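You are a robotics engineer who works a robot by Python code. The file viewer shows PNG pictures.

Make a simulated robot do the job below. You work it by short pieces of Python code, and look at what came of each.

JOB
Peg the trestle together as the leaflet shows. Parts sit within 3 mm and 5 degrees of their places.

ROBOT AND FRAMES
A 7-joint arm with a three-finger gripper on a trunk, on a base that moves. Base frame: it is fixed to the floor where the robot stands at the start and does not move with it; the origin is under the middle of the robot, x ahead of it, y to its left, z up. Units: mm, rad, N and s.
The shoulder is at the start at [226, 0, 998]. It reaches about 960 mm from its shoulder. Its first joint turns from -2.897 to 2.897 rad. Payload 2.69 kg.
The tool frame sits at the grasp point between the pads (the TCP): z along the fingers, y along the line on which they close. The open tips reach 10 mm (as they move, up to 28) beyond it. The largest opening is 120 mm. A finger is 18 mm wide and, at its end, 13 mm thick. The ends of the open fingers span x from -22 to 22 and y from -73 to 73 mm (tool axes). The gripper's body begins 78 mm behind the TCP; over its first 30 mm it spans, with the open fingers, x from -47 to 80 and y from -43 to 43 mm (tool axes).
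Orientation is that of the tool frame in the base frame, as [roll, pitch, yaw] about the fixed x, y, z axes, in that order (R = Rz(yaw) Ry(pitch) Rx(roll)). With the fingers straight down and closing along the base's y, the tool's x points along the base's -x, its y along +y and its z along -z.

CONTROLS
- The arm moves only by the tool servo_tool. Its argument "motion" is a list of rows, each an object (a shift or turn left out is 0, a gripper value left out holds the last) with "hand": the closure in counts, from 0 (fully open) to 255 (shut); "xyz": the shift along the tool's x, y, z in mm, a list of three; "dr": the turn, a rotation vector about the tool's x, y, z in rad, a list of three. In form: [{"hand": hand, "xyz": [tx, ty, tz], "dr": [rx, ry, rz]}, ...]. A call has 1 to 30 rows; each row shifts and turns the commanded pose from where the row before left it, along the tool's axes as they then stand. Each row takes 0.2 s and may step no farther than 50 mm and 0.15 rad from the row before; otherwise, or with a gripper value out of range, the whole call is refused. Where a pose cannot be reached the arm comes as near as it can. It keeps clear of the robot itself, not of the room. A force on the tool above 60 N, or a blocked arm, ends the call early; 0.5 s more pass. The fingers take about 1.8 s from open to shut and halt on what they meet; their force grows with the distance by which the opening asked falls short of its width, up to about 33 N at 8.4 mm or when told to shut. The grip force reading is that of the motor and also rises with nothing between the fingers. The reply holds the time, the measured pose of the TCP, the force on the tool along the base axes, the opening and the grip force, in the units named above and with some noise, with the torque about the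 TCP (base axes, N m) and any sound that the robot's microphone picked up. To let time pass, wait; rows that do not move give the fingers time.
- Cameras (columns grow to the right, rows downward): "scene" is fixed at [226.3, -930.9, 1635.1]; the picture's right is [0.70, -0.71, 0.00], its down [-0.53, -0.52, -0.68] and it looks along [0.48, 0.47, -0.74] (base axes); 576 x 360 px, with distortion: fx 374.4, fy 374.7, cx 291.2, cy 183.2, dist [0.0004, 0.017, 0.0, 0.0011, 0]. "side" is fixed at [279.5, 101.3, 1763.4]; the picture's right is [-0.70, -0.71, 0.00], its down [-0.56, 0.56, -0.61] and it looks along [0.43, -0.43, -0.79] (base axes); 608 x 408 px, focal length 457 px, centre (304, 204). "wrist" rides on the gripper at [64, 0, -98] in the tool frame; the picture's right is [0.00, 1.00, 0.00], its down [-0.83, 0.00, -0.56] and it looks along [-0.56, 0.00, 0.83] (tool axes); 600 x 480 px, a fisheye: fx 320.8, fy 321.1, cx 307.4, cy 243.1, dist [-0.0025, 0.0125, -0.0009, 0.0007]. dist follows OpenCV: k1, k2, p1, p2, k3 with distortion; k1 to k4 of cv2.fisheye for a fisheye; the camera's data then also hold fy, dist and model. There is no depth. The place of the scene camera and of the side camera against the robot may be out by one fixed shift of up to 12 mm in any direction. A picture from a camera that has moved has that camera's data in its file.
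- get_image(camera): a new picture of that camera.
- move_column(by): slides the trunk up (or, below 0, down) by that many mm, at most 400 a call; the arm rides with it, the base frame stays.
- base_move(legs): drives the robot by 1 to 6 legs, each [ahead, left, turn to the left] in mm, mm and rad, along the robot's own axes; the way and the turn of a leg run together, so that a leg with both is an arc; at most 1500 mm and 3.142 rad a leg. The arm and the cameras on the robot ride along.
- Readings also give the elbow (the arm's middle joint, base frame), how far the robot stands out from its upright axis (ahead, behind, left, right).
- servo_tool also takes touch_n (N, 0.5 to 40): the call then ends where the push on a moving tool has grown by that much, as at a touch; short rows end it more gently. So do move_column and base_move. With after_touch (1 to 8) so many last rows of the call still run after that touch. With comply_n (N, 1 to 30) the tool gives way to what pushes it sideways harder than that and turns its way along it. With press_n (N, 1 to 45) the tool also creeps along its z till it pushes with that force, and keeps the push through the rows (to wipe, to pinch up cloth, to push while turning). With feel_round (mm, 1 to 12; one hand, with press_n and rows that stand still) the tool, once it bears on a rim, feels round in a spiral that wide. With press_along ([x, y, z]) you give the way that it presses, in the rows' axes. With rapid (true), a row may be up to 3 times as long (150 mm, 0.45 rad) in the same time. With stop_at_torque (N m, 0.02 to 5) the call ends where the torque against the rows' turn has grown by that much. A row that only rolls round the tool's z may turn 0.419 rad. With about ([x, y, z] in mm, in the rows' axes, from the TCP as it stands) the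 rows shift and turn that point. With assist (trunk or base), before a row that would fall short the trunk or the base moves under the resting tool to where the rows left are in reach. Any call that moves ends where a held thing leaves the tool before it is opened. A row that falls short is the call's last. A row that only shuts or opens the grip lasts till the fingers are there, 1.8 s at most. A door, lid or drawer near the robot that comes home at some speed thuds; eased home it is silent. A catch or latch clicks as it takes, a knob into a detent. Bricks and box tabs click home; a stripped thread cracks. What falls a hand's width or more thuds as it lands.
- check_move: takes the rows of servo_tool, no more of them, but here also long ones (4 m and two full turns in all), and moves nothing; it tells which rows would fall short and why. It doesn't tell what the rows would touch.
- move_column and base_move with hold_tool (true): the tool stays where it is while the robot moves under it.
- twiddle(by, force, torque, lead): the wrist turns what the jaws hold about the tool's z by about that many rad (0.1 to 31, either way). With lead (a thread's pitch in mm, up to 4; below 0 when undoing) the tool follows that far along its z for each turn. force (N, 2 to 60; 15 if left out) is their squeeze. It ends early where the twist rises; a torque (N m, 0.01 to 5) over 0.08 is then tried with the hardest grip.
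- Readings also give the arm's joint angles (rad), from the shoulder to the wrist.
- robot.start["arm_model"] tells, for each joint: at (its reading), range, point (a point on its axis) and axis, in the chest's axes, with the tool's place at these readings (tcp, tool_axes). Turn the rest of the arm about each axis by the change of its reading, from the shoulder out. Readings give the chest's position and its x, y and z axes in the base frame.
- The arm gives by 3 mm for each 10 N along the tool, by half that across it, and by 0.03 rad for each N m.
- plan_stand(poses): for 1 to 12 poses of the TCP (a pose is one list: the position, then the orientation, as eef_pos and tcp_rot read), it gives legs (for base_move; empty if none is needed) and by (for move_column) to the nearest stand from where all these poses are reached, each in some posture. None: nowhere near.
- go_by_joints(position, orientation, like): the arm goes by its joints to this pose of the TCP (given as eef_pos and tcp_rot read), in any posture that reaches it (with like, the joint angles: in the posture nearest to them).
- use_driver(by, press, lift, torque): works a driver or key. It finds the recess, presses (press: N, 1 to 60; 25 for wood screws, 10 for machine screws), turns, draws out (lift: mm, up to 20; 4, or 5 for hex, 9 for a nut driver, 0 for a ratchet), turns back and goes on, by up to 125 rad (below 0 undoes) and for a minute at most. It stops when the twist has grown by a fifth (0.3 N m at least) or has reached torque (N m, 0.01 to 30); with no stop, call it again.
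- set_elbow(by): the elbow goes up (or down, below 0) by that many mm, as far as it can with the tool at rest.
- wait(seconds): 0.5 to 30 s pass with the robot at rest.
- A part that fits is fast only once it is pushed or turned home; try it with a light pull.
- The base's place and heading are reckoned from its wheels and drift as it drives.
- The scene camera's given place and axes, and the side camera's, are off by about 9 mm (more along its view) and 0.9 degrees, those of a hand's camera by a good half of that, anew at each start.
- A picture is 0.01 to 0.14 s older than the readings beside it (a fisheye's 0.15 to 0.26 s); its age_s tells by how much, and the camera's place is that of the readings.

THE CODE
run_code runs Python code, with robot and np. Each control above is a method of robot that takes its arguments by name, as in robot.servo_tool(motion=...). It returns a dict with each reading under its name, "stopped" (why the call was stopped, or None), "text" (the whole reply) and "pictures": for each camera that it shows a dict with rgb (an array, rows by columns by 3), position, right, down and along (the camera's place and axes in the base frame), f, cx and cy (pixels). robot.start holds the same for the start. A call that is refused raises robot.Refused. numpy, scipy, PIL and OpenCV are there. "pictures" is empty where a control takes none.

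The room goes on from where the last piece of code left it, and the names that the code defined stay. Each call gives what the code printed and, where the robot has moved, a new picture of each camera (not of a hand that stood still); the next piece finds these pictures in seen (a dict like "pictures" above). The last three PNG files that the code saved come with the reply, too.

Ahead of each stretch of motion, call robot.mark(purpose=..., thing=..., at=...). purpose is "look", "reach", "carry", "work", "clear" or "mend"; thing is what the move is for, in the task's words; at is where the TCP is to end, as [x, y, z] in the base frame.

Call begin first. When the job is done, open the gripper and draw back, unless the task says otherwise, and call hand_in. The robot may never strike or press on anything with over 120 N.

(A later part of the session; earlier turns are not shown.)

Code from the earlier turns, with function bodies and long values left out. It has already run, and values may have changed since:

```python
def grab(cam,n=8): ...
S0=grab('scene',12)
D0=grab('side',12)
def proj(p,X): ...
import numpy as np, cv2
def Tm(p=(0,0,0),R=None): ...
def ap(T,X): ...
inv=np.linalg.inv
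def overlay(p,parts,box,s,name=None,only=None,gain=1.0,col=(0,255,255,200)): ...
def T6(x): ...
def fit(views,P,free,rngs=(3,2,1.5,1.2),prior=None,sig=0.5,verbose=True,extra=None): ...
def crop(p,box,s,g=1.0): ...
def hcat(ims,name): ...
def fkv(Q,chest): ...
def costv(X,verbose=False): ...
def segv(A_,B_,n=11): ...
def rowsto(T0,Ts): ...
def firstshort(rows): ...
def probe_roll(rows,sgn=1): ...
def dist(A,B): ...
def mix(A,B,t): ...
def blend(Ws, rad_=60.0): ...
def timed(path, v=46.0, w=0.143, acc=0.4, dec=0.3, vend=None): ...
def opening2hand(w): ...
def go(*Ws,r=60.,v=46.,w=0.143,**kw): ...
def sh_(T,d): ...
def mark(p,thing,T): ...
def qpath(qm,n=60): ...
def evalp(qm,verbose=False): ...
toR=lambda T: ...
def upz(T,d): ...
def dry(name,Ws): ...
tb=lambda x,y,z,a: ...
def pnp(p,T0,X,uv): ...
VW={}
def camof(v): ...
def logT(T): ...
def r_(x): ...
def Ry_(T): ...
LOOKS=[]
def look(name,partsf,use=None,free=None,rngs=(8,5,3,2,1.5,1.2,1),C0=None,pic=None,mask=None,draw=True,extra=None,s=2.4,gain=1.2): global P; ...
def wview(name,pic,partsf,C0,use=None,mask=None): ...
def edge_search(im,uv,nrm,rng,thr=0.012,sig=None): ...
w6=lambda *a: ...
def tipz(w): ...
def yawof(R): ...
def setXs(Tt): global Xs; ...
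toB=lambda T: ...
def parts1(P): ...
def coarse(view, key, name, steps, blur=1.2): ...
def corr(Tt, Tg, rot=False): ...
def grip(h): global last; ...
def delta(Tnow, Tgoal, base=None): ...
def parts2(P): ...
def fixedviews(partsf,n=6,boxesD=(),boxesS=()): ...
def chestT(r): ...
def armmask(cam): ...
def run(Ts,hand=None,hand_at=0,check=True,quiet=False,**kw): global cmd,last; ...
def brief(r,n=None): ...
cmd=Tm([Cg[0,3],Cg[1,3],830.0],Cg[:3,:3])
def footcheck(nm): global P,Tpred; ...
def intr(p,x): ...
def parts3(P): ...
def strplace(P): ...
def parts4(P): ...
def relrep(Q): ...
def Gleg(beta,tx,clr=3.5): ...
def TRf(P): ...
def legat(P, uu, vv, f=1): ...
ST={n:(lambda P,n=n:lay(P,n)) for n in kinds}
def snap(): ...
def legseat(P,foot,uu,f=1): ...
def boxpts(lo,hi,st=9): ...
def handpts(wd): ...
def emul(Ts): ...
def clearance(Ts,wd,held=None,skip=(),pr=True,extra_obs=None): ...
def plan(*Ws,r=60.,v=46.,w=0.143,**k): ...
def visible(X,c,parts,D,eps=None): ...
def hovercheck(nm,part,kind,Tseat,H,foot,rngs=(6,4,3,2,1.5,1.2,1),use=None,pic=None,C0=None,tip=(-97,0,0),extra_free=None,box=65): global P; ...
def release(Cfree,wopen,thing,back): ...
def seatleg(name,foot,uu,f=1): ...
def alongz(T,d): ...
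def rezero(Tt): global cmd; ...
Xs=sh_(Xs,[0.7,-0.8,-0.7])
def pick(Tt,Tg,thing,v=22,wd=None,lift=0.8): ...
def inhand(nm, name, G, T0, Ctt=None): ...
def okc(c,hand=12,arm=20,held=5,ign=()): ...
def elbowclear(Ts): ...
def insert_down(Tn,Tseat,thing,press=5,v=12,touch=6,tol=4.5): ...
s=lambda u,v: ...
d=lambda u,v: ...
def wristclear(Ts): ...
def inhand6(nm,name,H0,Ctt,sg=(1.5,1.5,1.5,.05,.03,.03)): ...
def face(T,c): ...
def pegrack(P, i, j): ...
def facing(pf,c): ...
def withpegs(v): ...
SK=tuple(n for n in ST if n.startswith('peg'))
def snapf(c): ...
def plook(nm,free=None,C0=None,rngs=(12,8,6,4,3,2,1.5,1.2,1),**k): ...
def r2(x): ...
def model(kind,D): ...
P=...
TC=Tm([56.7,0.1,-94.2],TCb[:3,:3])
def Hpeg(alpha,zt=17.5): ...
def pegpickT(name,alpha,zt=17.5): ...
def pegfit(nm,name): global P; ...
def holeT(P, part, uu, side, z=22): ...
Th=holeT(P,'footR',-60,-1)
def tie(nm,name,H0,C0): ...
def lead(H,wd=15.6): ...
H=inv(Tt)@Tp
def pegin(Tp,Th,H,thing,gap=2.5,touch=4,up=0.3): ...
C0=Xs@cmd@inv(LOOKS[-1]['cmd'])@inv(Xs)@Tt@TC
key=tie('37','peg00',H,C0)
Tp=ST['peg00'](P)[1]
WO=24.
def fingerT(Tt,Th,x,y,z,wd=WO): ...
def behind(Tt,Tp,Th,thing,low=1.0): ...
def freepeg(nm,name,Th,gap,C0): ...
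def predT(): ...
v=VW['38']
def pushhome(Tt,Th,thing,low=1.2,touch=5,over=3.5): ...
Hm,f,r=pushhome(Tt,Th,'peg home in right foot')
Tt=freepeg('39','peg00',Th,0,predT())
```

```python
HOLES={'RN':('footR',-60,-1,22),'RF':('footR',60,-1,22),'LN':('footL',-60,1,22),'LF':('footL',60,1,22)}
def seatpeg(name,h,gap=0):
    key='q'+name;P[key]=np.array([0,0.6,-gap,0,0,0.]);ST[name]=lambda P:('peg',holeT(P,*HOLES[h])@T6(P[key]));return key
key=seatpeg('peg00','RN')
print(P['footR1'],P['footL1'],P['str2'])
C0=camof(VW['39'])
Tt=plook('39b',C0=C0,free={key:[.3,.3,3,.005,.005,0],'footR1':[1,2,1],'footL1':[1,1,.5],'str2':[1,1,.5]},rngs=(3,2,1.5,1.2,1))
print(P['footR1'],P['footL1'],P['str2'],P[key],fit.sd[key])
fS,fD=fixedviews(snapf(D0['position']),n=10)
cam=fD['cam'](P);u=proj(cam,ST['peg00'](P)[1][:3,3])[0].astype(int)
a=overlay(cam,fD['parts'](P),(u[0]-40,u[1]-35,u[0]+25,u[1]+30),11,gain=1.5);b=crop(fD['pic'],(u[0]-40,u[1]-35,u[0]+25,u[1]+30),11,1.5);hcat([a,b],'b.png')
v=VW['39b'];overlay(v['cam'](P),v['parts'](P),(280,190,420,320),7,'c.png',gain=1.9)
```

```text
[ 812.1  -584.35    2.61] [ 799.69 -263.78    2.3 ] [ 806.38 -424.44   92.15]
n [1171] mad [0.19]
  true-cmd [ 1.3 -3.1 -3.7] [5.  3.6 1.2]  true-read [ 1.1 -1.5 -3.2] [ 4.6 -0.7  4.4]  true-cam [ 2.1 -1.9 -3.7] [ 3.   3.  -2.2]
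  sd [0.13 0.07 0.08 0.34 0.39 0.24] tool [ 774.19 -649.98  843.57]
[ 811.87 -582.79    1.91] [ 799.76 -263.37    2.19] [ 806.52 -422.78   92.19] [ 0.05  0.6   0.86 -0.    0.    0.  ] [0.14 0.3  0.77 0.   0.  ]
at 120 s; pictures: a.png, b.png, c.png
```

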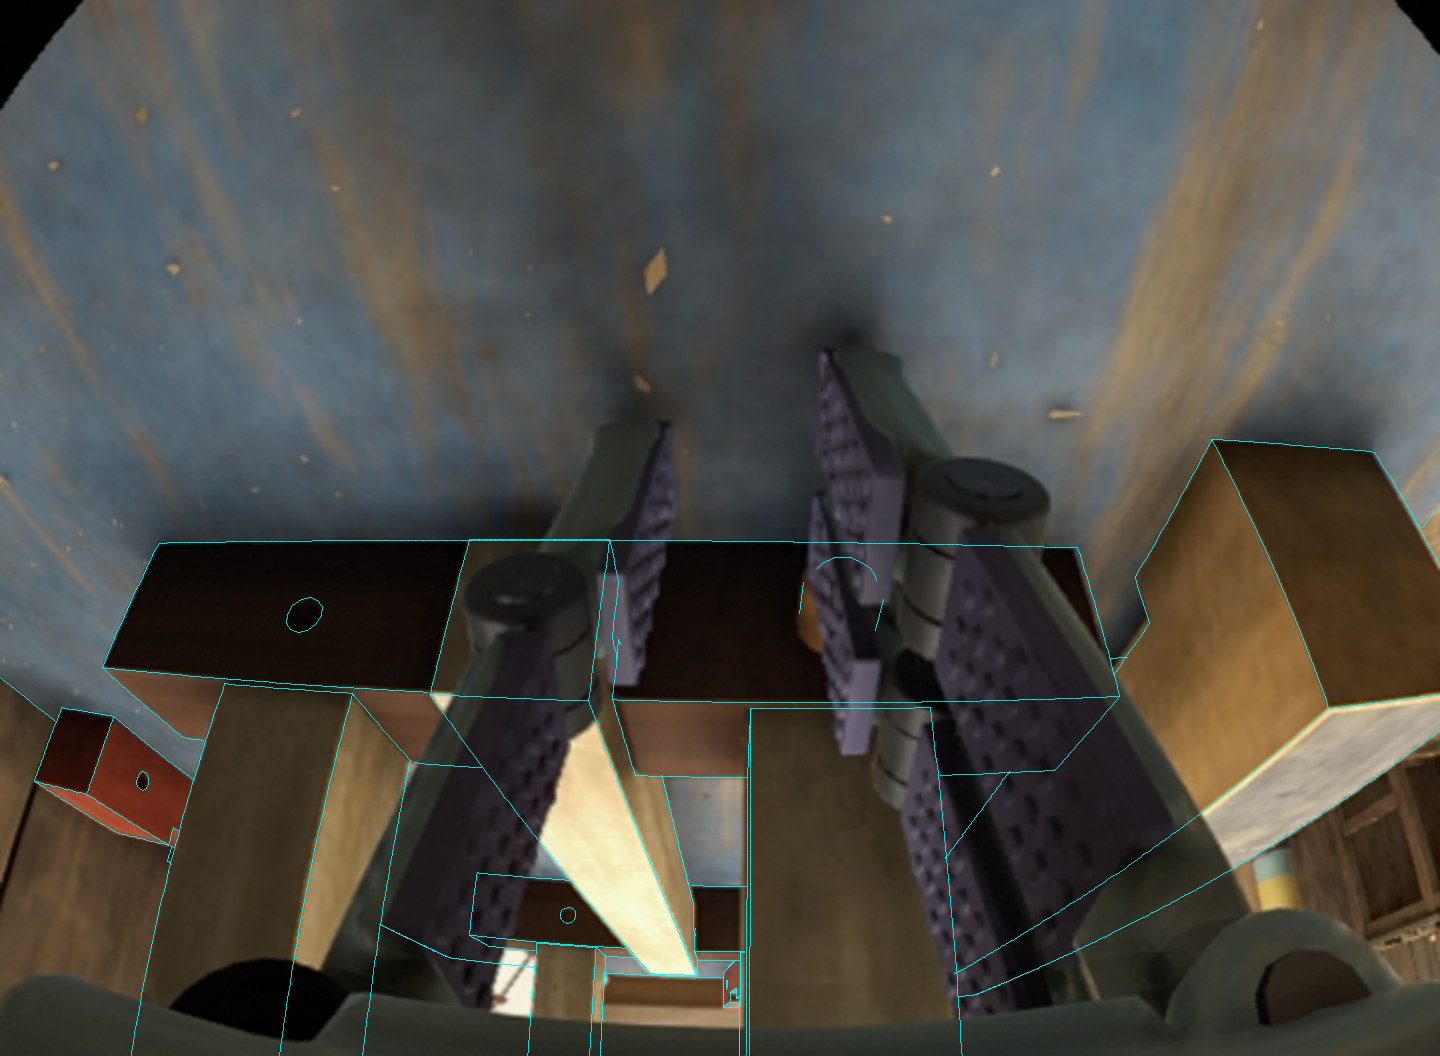

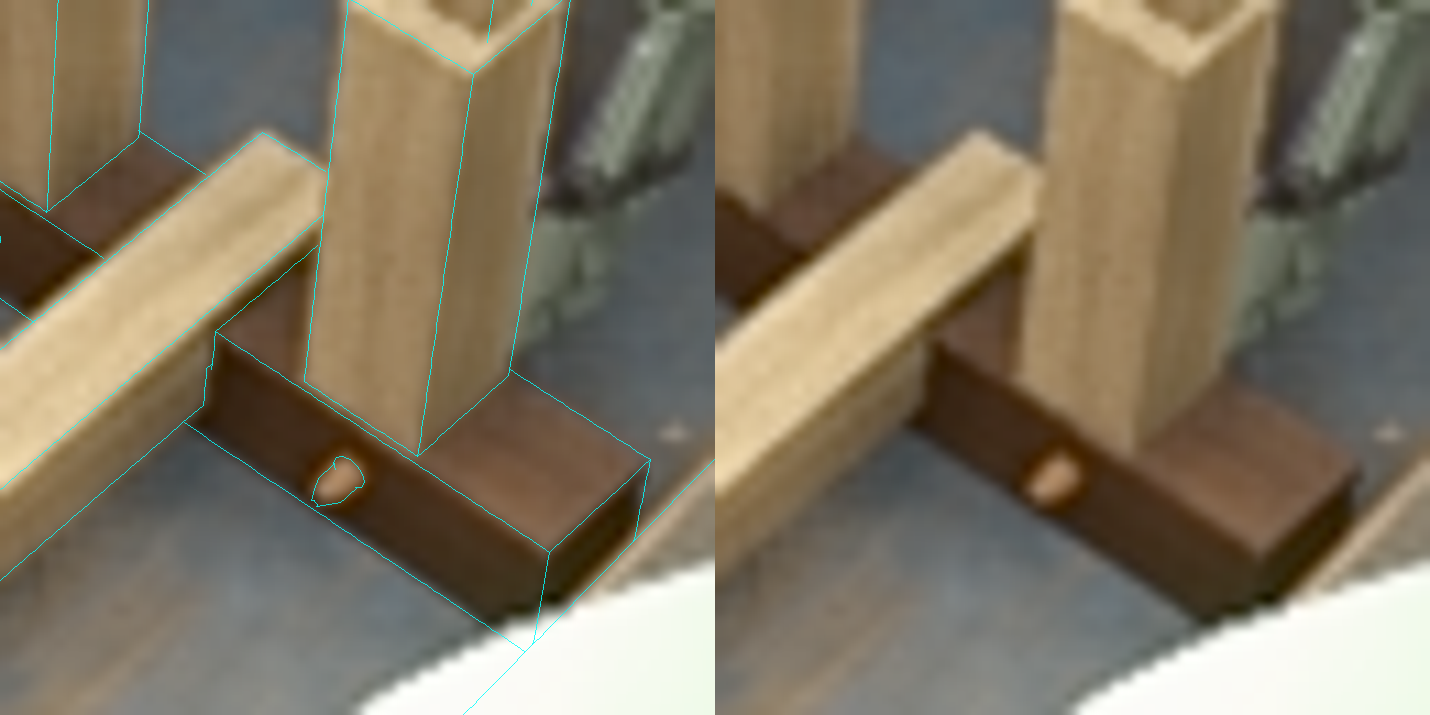

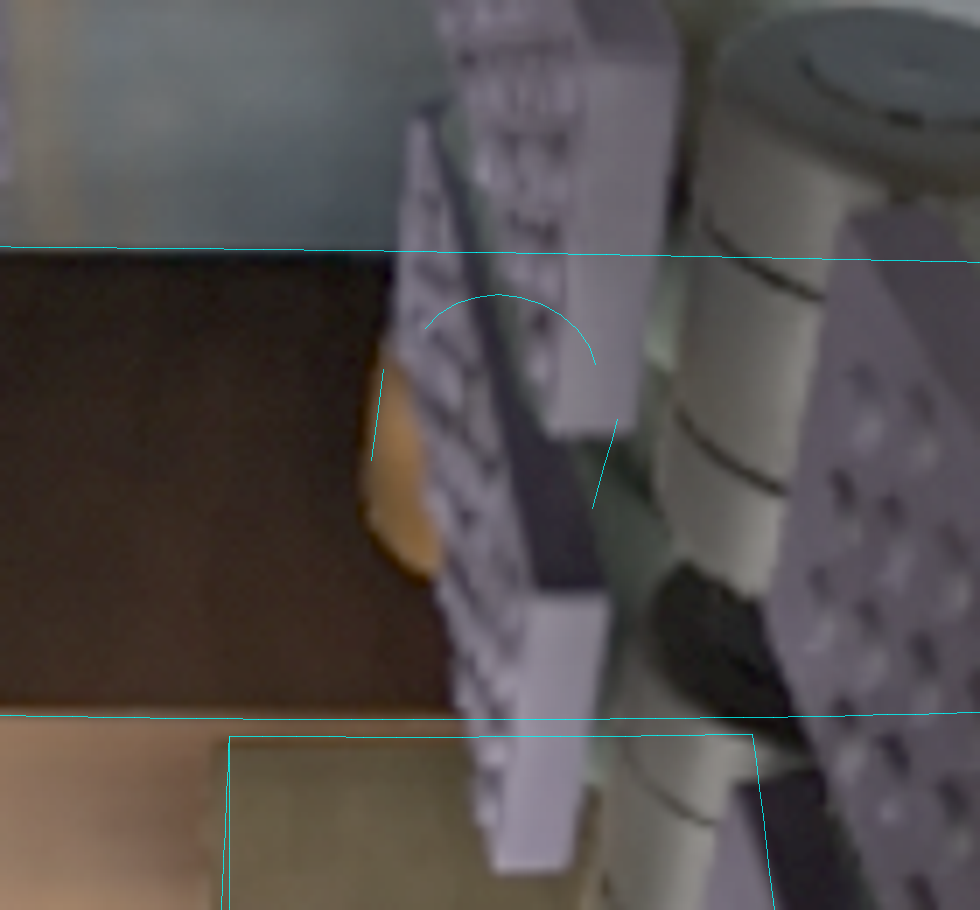

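```python
P['qpeg00'][2]=0
RACK=[n for n in SK if n!='peg00']
Tg=pegpickT('peg10',70,19);Wh=toB(upz(alongz(Tg,-42),3))
W1=sh_(upz(cmd,12),-22*f);W2=toB(upz(alongz(Tg,-55),35))
Ts=plan(W1,mix(sh_(upz(cmd,70),-40*f),W2,.25),W2,Wh,r=40,v=44)
c=clearance(Ts,24,skip=('pegs',));print(elbowclear(Ts))
if okc(c,hand=8,ign=('hand-peg00',)):
    mark('reach','second peg',Wh);r=run(Ts)
    Tt=plook('40');Tt=pegfit('40','peg10')
    fS,fD=fixedviews(snapf(S0['position']),n=12)
    cam=fS['cam'](P);u=proj(cam,ST['peg00'](P)[1][:3,3])[0].astype(int);bx=(u[0]-25,u[1]-35,u[0]+40,u[1]+25)
    hcat([overlay(cam,fS['parts'](P),bx,11,gain=1.5),crop(fS['pic'],bx,11,1.5)],'b.png')
    v=VW['40'];u=proj(v['cam'](P),ST['peg00'](P)[1][:3,3])[0].astype(int);bx=(u[0]-35,max(0,u[1]-35),u[0]+35,u[1]+35)
    hcat([overlay(v['cam'](P),v['parts'](P),bx,10,gain=1.5),crop(v['cam'](P),bx,10,1.5)],'c.png')
```

```text
rows 18 {'hand-peg00': (3.3, 0), 'hand-table': (12.5, 0), 'hand-peg01': (13.1, 7), 'hand-peg10': (14.3, 11), 'hand-str': (15.4, 0), 'hand-footR': (18.3, 0), 'hand-leg4': (23.5, 0)} lim [0.87 0.5  1.02 0.43 1.34 0.41 1.47] qend [ 1.99  0.9  -1.24  1.9  -1.23  1.22 -0.88]
(216, 'beam', array([ 414., -702., 1065.]))
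t123.6 rows18 pos[586.4, -807.5, 882.8] err[ 0.  -0.5 -0.8] rerr[ 5.  3. -1.] F[0.9, 0.4, 0.3] M[-0.02, 0.02, 0.02] w24.2 gf0.0 q[ 1.99  0.89 -1.23  1.89 -1.23  1.23 -0.88] el[190.4, -532.6, 821.9] stop= []
n [1330] mad [0.25]
  true-cmd [ 0.  -0.9 -1.1] [ 4.1  6.2 -2.2]  true-read [ 0.  -0.3 -0.3] [-1.2  3.3 -1.1]  true-cam [ 0.7 -0.3 -1.3] [ 2.8  5.1 -1.4]
  sd [0.09 0.08 0.08 0.4  0.36 0.18] tool [ 585.04 -802.35  889.93]
peg offset [-0.21  0.09 -0.01  0.69 -1.45  0.  ]
at 124 s; pictures: scene, wrist, side, a.png, b.png, c.png
```

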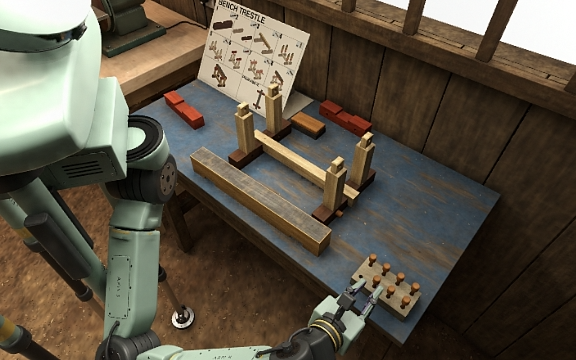

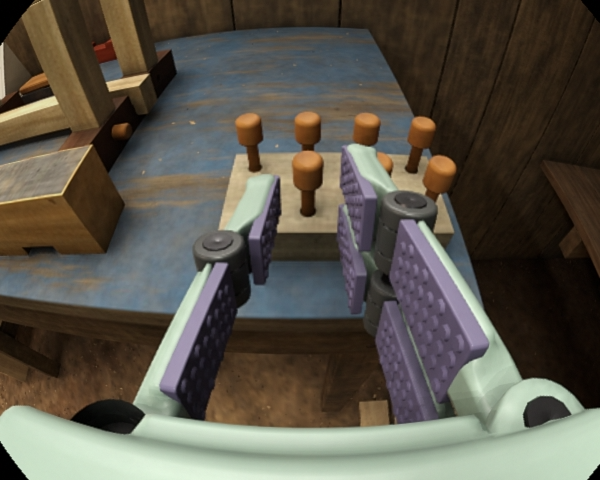

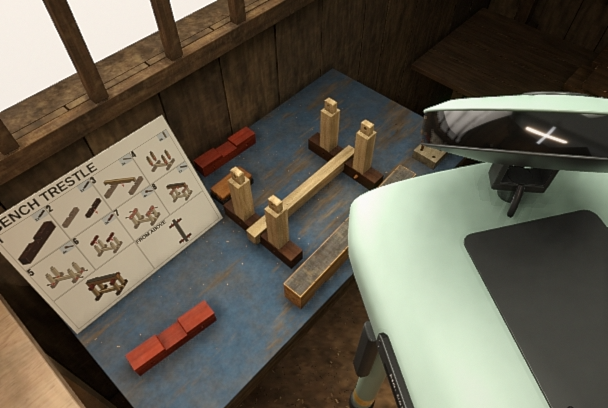

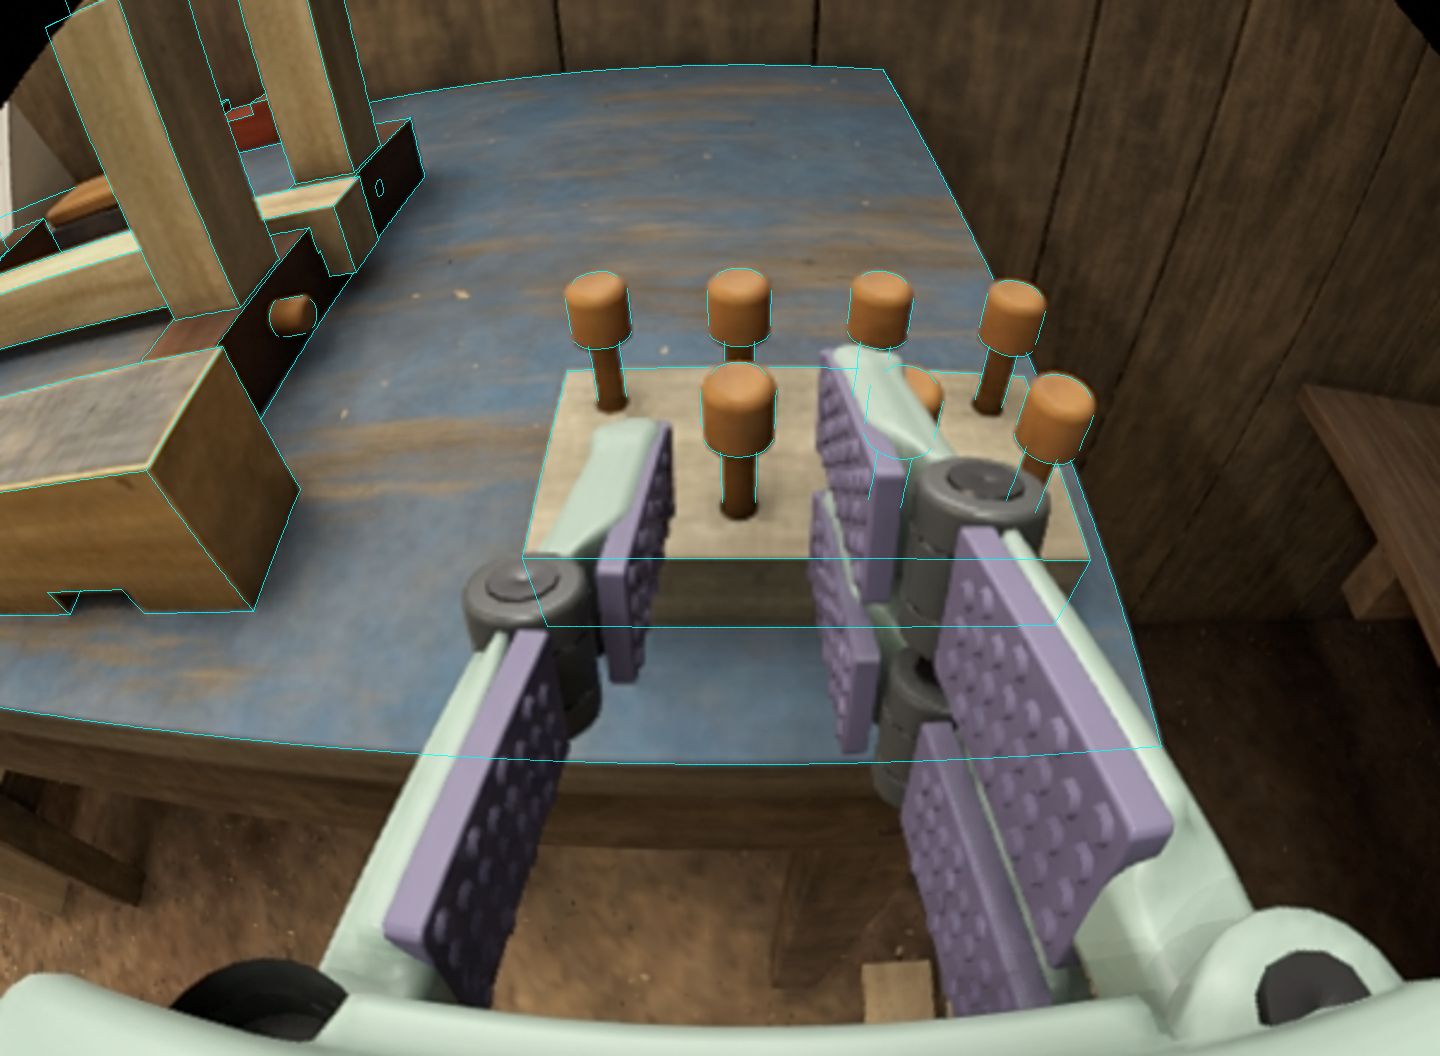

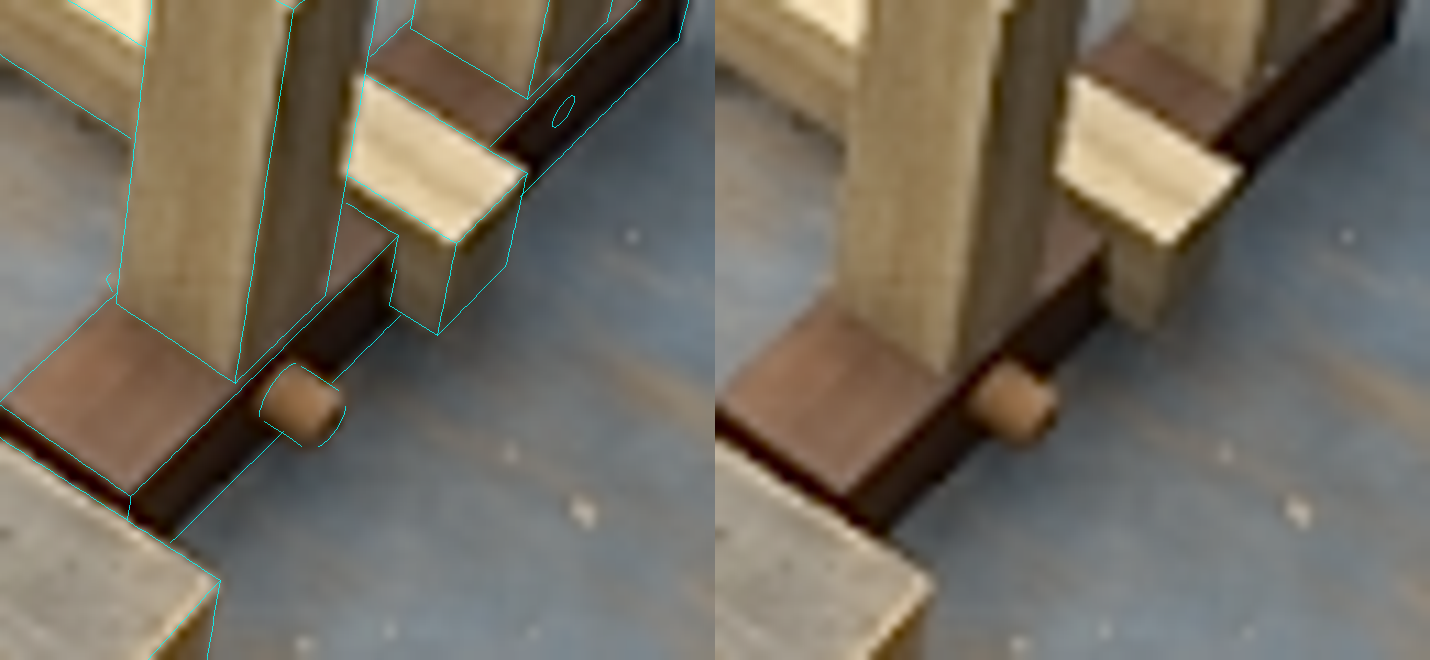

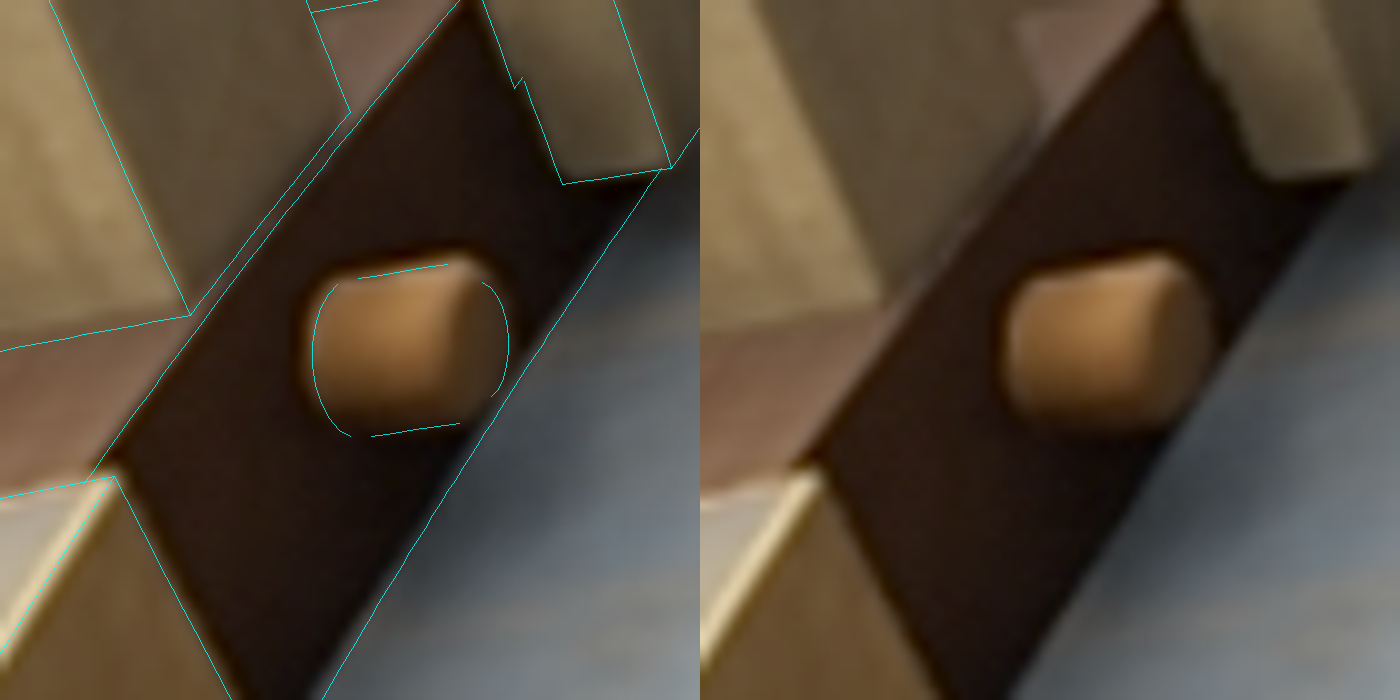

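```python
def pegpick(Tt,name,alpha,nm,thing,zt=19,lift=2.0):
    global P
    Tg=pegpickT(name,alpha,zt)
    if not pick(Tt,Tg,thing,v=18,lift=lift):return None,None
    C0=predT();k='dp'+name[3:]
    Tt=plook(nm,C0=C0,free={k:[1.5,1.5,.5,.02,.02,0]},rngs=(8,6,4,3,2,1.5,1.2,1))
    Tp=ST[name](P)[1];Hh=inv(Tt)@Tp;z=Hh[:3,2];y=np.array([0,0,1.]);y=y-z*(y@z);y/=np.linalg.norm(y);Hh=Tm(Hh[:3,3],np.c_[np.cross(y,z),y,z])
    print('head centre',ap(Hh,[0,0,-7.5]),'axis',z,'lead',np.round(lead(Hh),1));return Tt,Hh
Tt,H=pegpick(Tt,'peg10',70,'41','second peg')
```

```text
t125.7 rows5 pos[626.5, -804.2, 866.8] err[ 0.7  1.2 -2.6] rerr[ 6.  4. -1.] F[0.6, 0.4, -0.3] M[0.0, 0.01, 0.0] w24.2 gf0.0 q[ 1.93  0.88 -1.27  1.9  -1.3   1.16 -0.85] el[204.5, -540.4, 817.7] stop= []
t126.5 rowsNone pos[626.6, -804.2, 866.8] err[ 0.8  1.2 -2.6] rerr[ 6.  4. -1.] F[-0.1, -1.1, -0.2] M[-0.03, -0.05, -0.01] w16.0 gf32.7 q[ 1.93  0.88 -1.27  1.9  -1.3   1.16 -0.85] el[204.5, -540.4, 817.7] stop= ['mean force: [0.09, 0.12, -0.15]']
n [1401] mad [0.24]
  true-cmd [ 0.8 -0.7 -3.3] [ 4.5  7.1 -1.5]  true-read [-0.  -1.8 -0.7] [-1.4  3.2 -0.2]  true-cam [ 2.3 -0.5 -3. ] [ 3.3  2.9 -2.2]
  sd [0.07 0.06 0.05 0.36 0.33 0.16] tool [ 625.13 -799.96  873.51]
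head centre [-0.1   0.13 17.68] axis [-0.94  0.01  0.34] lead [16.7  6.5 17.2]
at 127 s; pictures: scene, wrist, side, a.png
```

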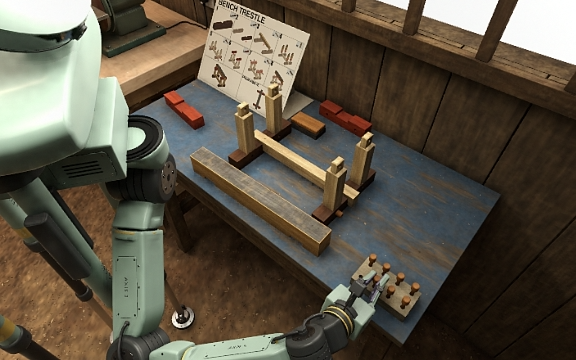

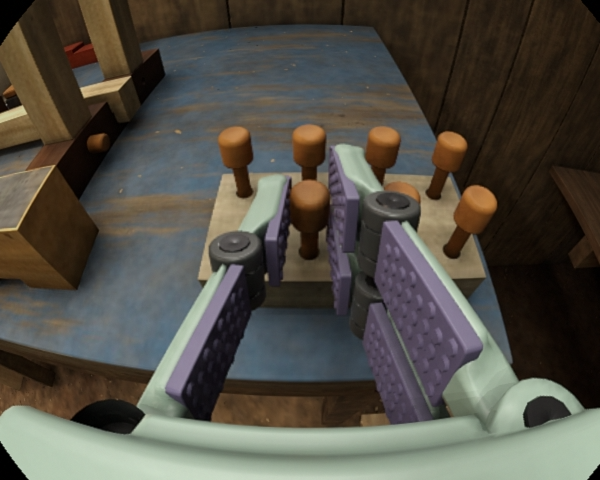

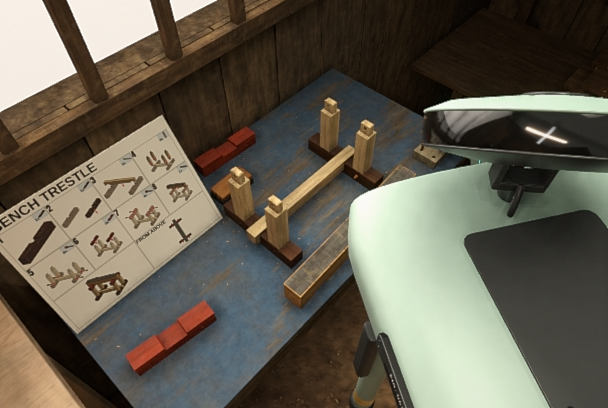

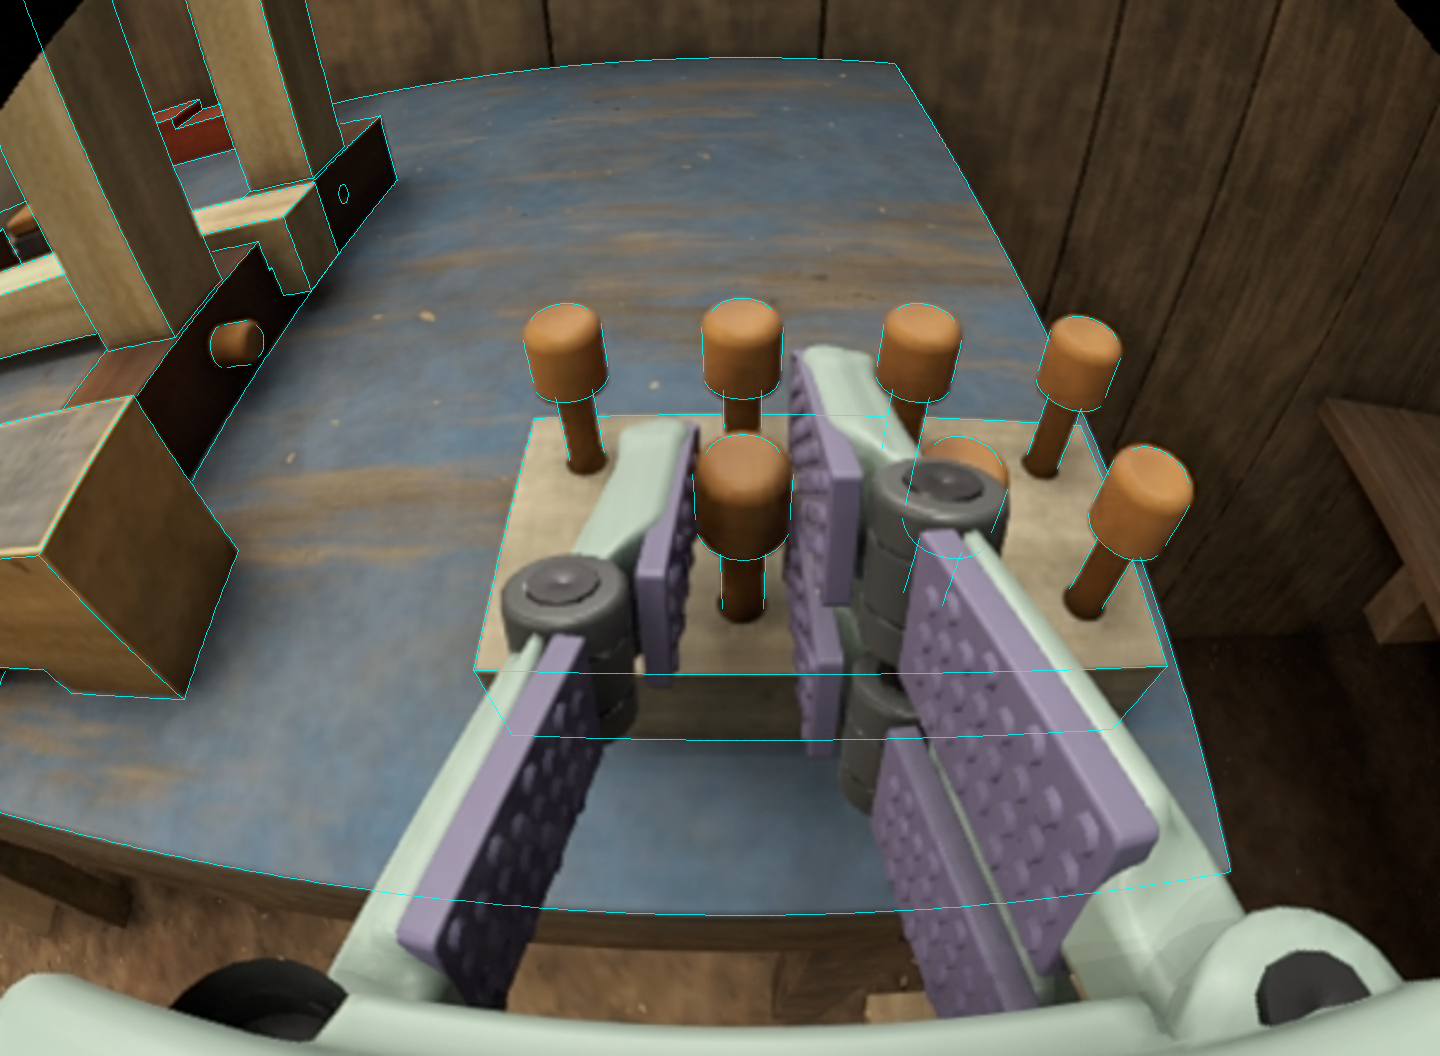

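```python
FREE={'footR1':[1,1,.5],'footL1':[1,1,.5],'str2':[1,1,.5]}
def carrypeg(name,h,H,vias,nm,thing,r=40,up=6,out=63,hand=8,dry=False,lift=92,v=44):
    Th=holeT(P,*HOLES[h]);Wh=toB(upz(alongz(Th,-out),up)@inv(H));W2=toB(upz(alongz(Th,-out-17),55)@inv(H))
    Ts=plan(upz(cmd,lift),*[toB(x) for x in vias],W2,Wh,r=r,v=v)
    c=clearance(Ts,16,held=('peg',H),skip=(name,'pegs'));print(elbowclear(Ts),wristclear(Ts))
    print([ap(Xs@t@H,[0,0,52.5]).round(0).tolist() for t in Ts[:6]])
    if not okc(c,hand=hand,ign=('held-rack',)) or dry:return None
    mark('carry',thing,Wh);run(Ts)
    return pegcheck(name,h,H,nm,Xs@cmd@TC)
def pegcheck(name,h,H,nm,C0,rngs=(12,8,6,4,3,2,1.5,1.2,1)):
    key=tie(nm,name,H,C0);fr={key:[.5,.5,.5,.01,.01,0]};fr.update(FREE)
    Tt=plook(nm,C0=C0,free=fr,rngs=rngs);print('slip',P[key]*[1,1,1,1e3,1e3,1e3],[P[k] for k in FREE])
    Tp=ST[name](P)[1];Th=holeT(P,*HOLES[h]);E=inv(Th)@Tp;print('head',E[:3,3],'tip',ap(E,[0,0,52.5]))
    return Tt,Tp,Th
o=carrypeg('peg10','RF',H,[],'42','peg to far hole of right foot')
if o:Tt,Tp,Th=o
```

```text
rows 20 {'held-rack': (-11.8, 0), 'hand-peg20': (7.9, 1), 'hand-table': (11.1, 19), 'held-peg01': (14.0, 6), 'held-footR': (16.3, 19), 'hand-rack': (18.3, 0), 'held-table': (18.5, 0), 'held-leg3': (20.3, 19), 'held-peg20': (21.0, 0), 'hand-peg11': (22.5, 0), 'hand-peg01': (24.6, 0)} lim [0.95 0.46 0.99 0.5  1.31 0.33 1.57] qend [ 0.77  1.62 -1.58  1.2  -1.18  1.64  1.44]
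(149, 'beam', array([ 525., -680., 1064.])) {'wall': (215, 18), 'sill': (197, 18), 'leaflet': (502, 19), 'prop': (513, 19)}
[[641.0, -799.0, 823.0], [641.0, -799.0, 853.0], [644.0, -796.0, 894.0], [656.0, -785.0, 896.0], [667.0, -773.0, 891.0], [680.0, -761.0, 887.0]]
NOT CLEAR {'hand-peg20': (7.9, 1)}
at 127 s; pictures: none, as the robot has not moved
```

```python
o=carrypeg('peg10','RF',H,[],'42','peg to far hole of right foot',hand=7)
if o:Tt,Tp,Th=o
```

```text
rows 20 {'held-rack': (-11.8, 0), 'hand-peg20': (7.9, 1), 'hand-table': (11.1, 19), 'held-peg01': (14.0, 6), 'held-footR': (16.3, 19), 'hand-rack': (18.3, 0), 'held-table': (18.5, 0), 'held-leg3': (20.3, 19), 'held-peg20': (21.0, 0), 'hand-peg11': (22.5, 0), 'hand-peg01': (24.6, 0)} lim [0.95 0.46 0.99 0.5  1.31 0.33 1.57] qend [ 0.77  1.62 -1.58  1.2  -1.18  1.64  1.44]
(149, 'beam', array([ 525., -680., 1064.])) {'wall': (215, 18), 'sill': (197, 18), 'leaflet': (502, 19), 'prop': (513, 19)}
[[641.0, -799.0, 823.0], [641.0, -799.0, 853.0], [644.0, -796.0, 894.0], [656.0, -785.0, 896.0], [667.0, -773.0, 891.0], [680.0, -761.0, 887.0]]
t130.9 rows20 pos[878.0, -687.3, 839.8] err[-0.4 -0.2 -2. ] rerr[-1. -1. -3.] F[-0.6, -0.3, -0.2] M[-0.05, -0.03, 0.02] w16.0 gf33.1 q[ 0.77  1.61 -1.57  1.2  -1.18  1.64  1.44] el[528.8, -684.0, 1055.1] stop= []
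n [849] mad [0.25]
  true-cmd [ 2.6 -0.8 -2.4] [1.1 0.4 2.8]  true-read [ 3.  -0.6 -0.4] [1.8 1.7 5.5]  true-cam [ 3.  -1.4 -2.1] [ 1.5  3.2 -1. ]
  sd [0.33 0.15 0.13 0.46 0.72 0.42] tool [ 877.78 -678.2   846.85]
slip [ 0.14  0.4  -0.23 -2.75  7.55  0.  ] [array([ 812.83, -581.76,    1.74]), array([ 799.99, -264.2 ,    2.44]), array([ 807.47, -421.89,   93.4 ])]
head [  1.92  -3.23 -64.93] tip [  2.01  -3.15 -12.43]
at 131 s; pictures: scene, wrist, side, a.png
```

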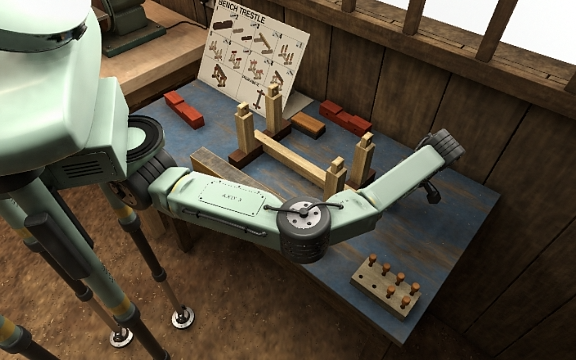

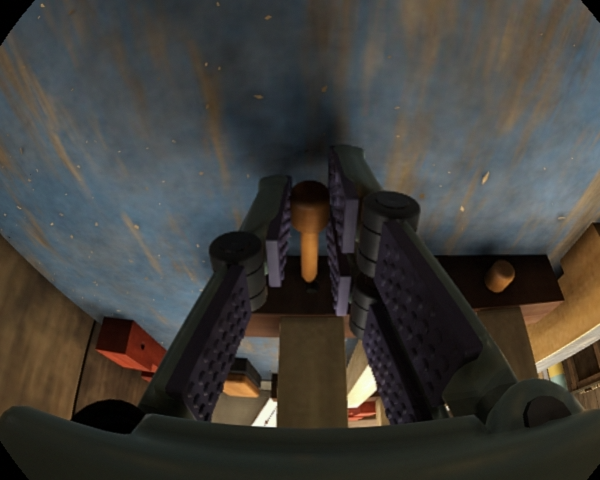

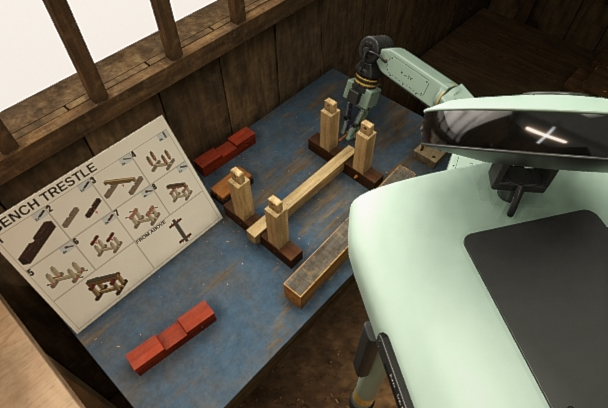

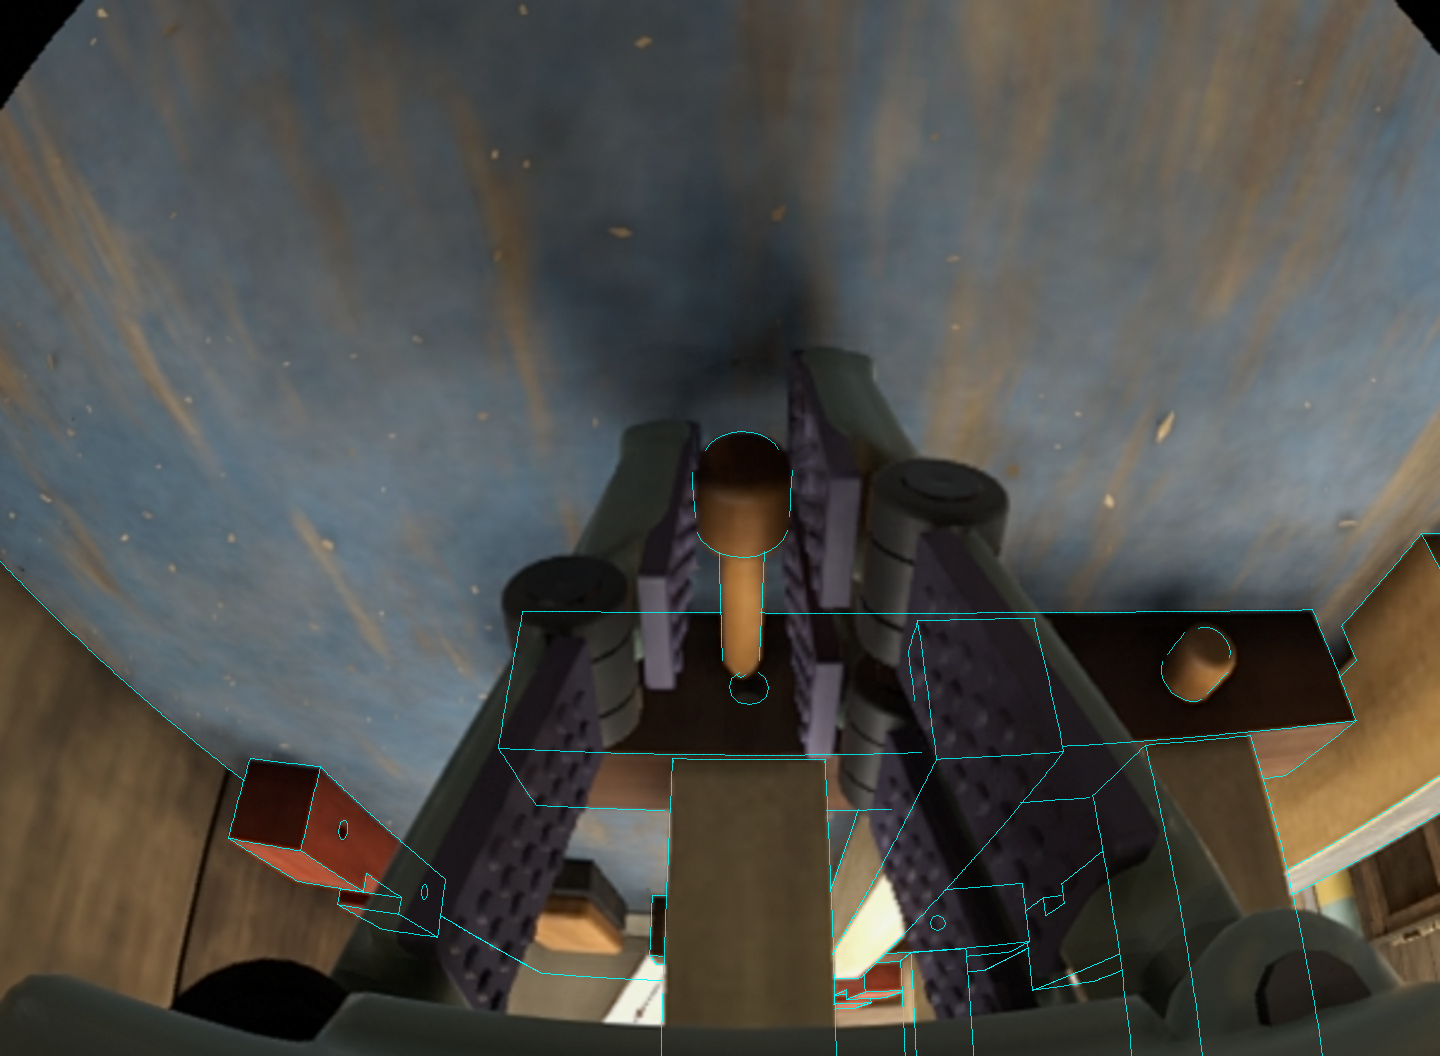

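```python
P['str2']=np.array([806.52,-422.78,92.19]);P['footL1']=np.array([799.76,-263.37,2.19])
def pegstep(name,h,Tt,Tp,Th,nm,thing,up=1.0):
    global FREE
    H=inv(Tt)@Tp
    Cs,f,r=pegin(Tp,Th,H,thing,up=up)
    return pegcheck(name,h,H,nm,predT(),rngs=(6,4,3,2,1.5,1.2,1))+(r,)
FREE={'footR1':[.5,.5,.3]}
Tt,Tp,Th,r=pegstep('peg10','RF',Tt,Tp,Th,'43','peg into far hole of right foot')
```

```text
t133.5 rows8 pos[875.7, -642.6, 839.1] err[-0.1 -1.  -0.5] rerr[ 2.  6. -1.] F[-0.3, -0.2, -0.3] M[0.0, 0.03, -0.02] w16.0 gf32.9 q[ 0.79  1.6  -1.55  1.36 -1.19  1.61  1.57] el[519.7, -689.5, 1050.5] stop= []
head gap by command 19.3 planned 19.3
n [909] mad [0.25]
  true-cmd [ 2.4 -2.6 -3.8] [4.1 4.7 1.9]  true-read [ 2.4 -1.6 -3.3] [ 2.6 -1.1  2.9]  true-cam [ 2.4 -2.9 -3.9] [-1.1  2.   1.4]
  sd [0.13 0.07 0.07 0.35 0.37 0.32] tool [ 874.26 -634.5   843.22]
slip [ 0.04 -0.21  0.14 -0.69  4.22  0.  ] [array([ 812.3 , -582.54,    1.5 ])]
head [  0.41   0.13 -19.91] tip [ 0.46  0.   32.59]
at 134 s; pictures: scene, wrist, side, a.png
```

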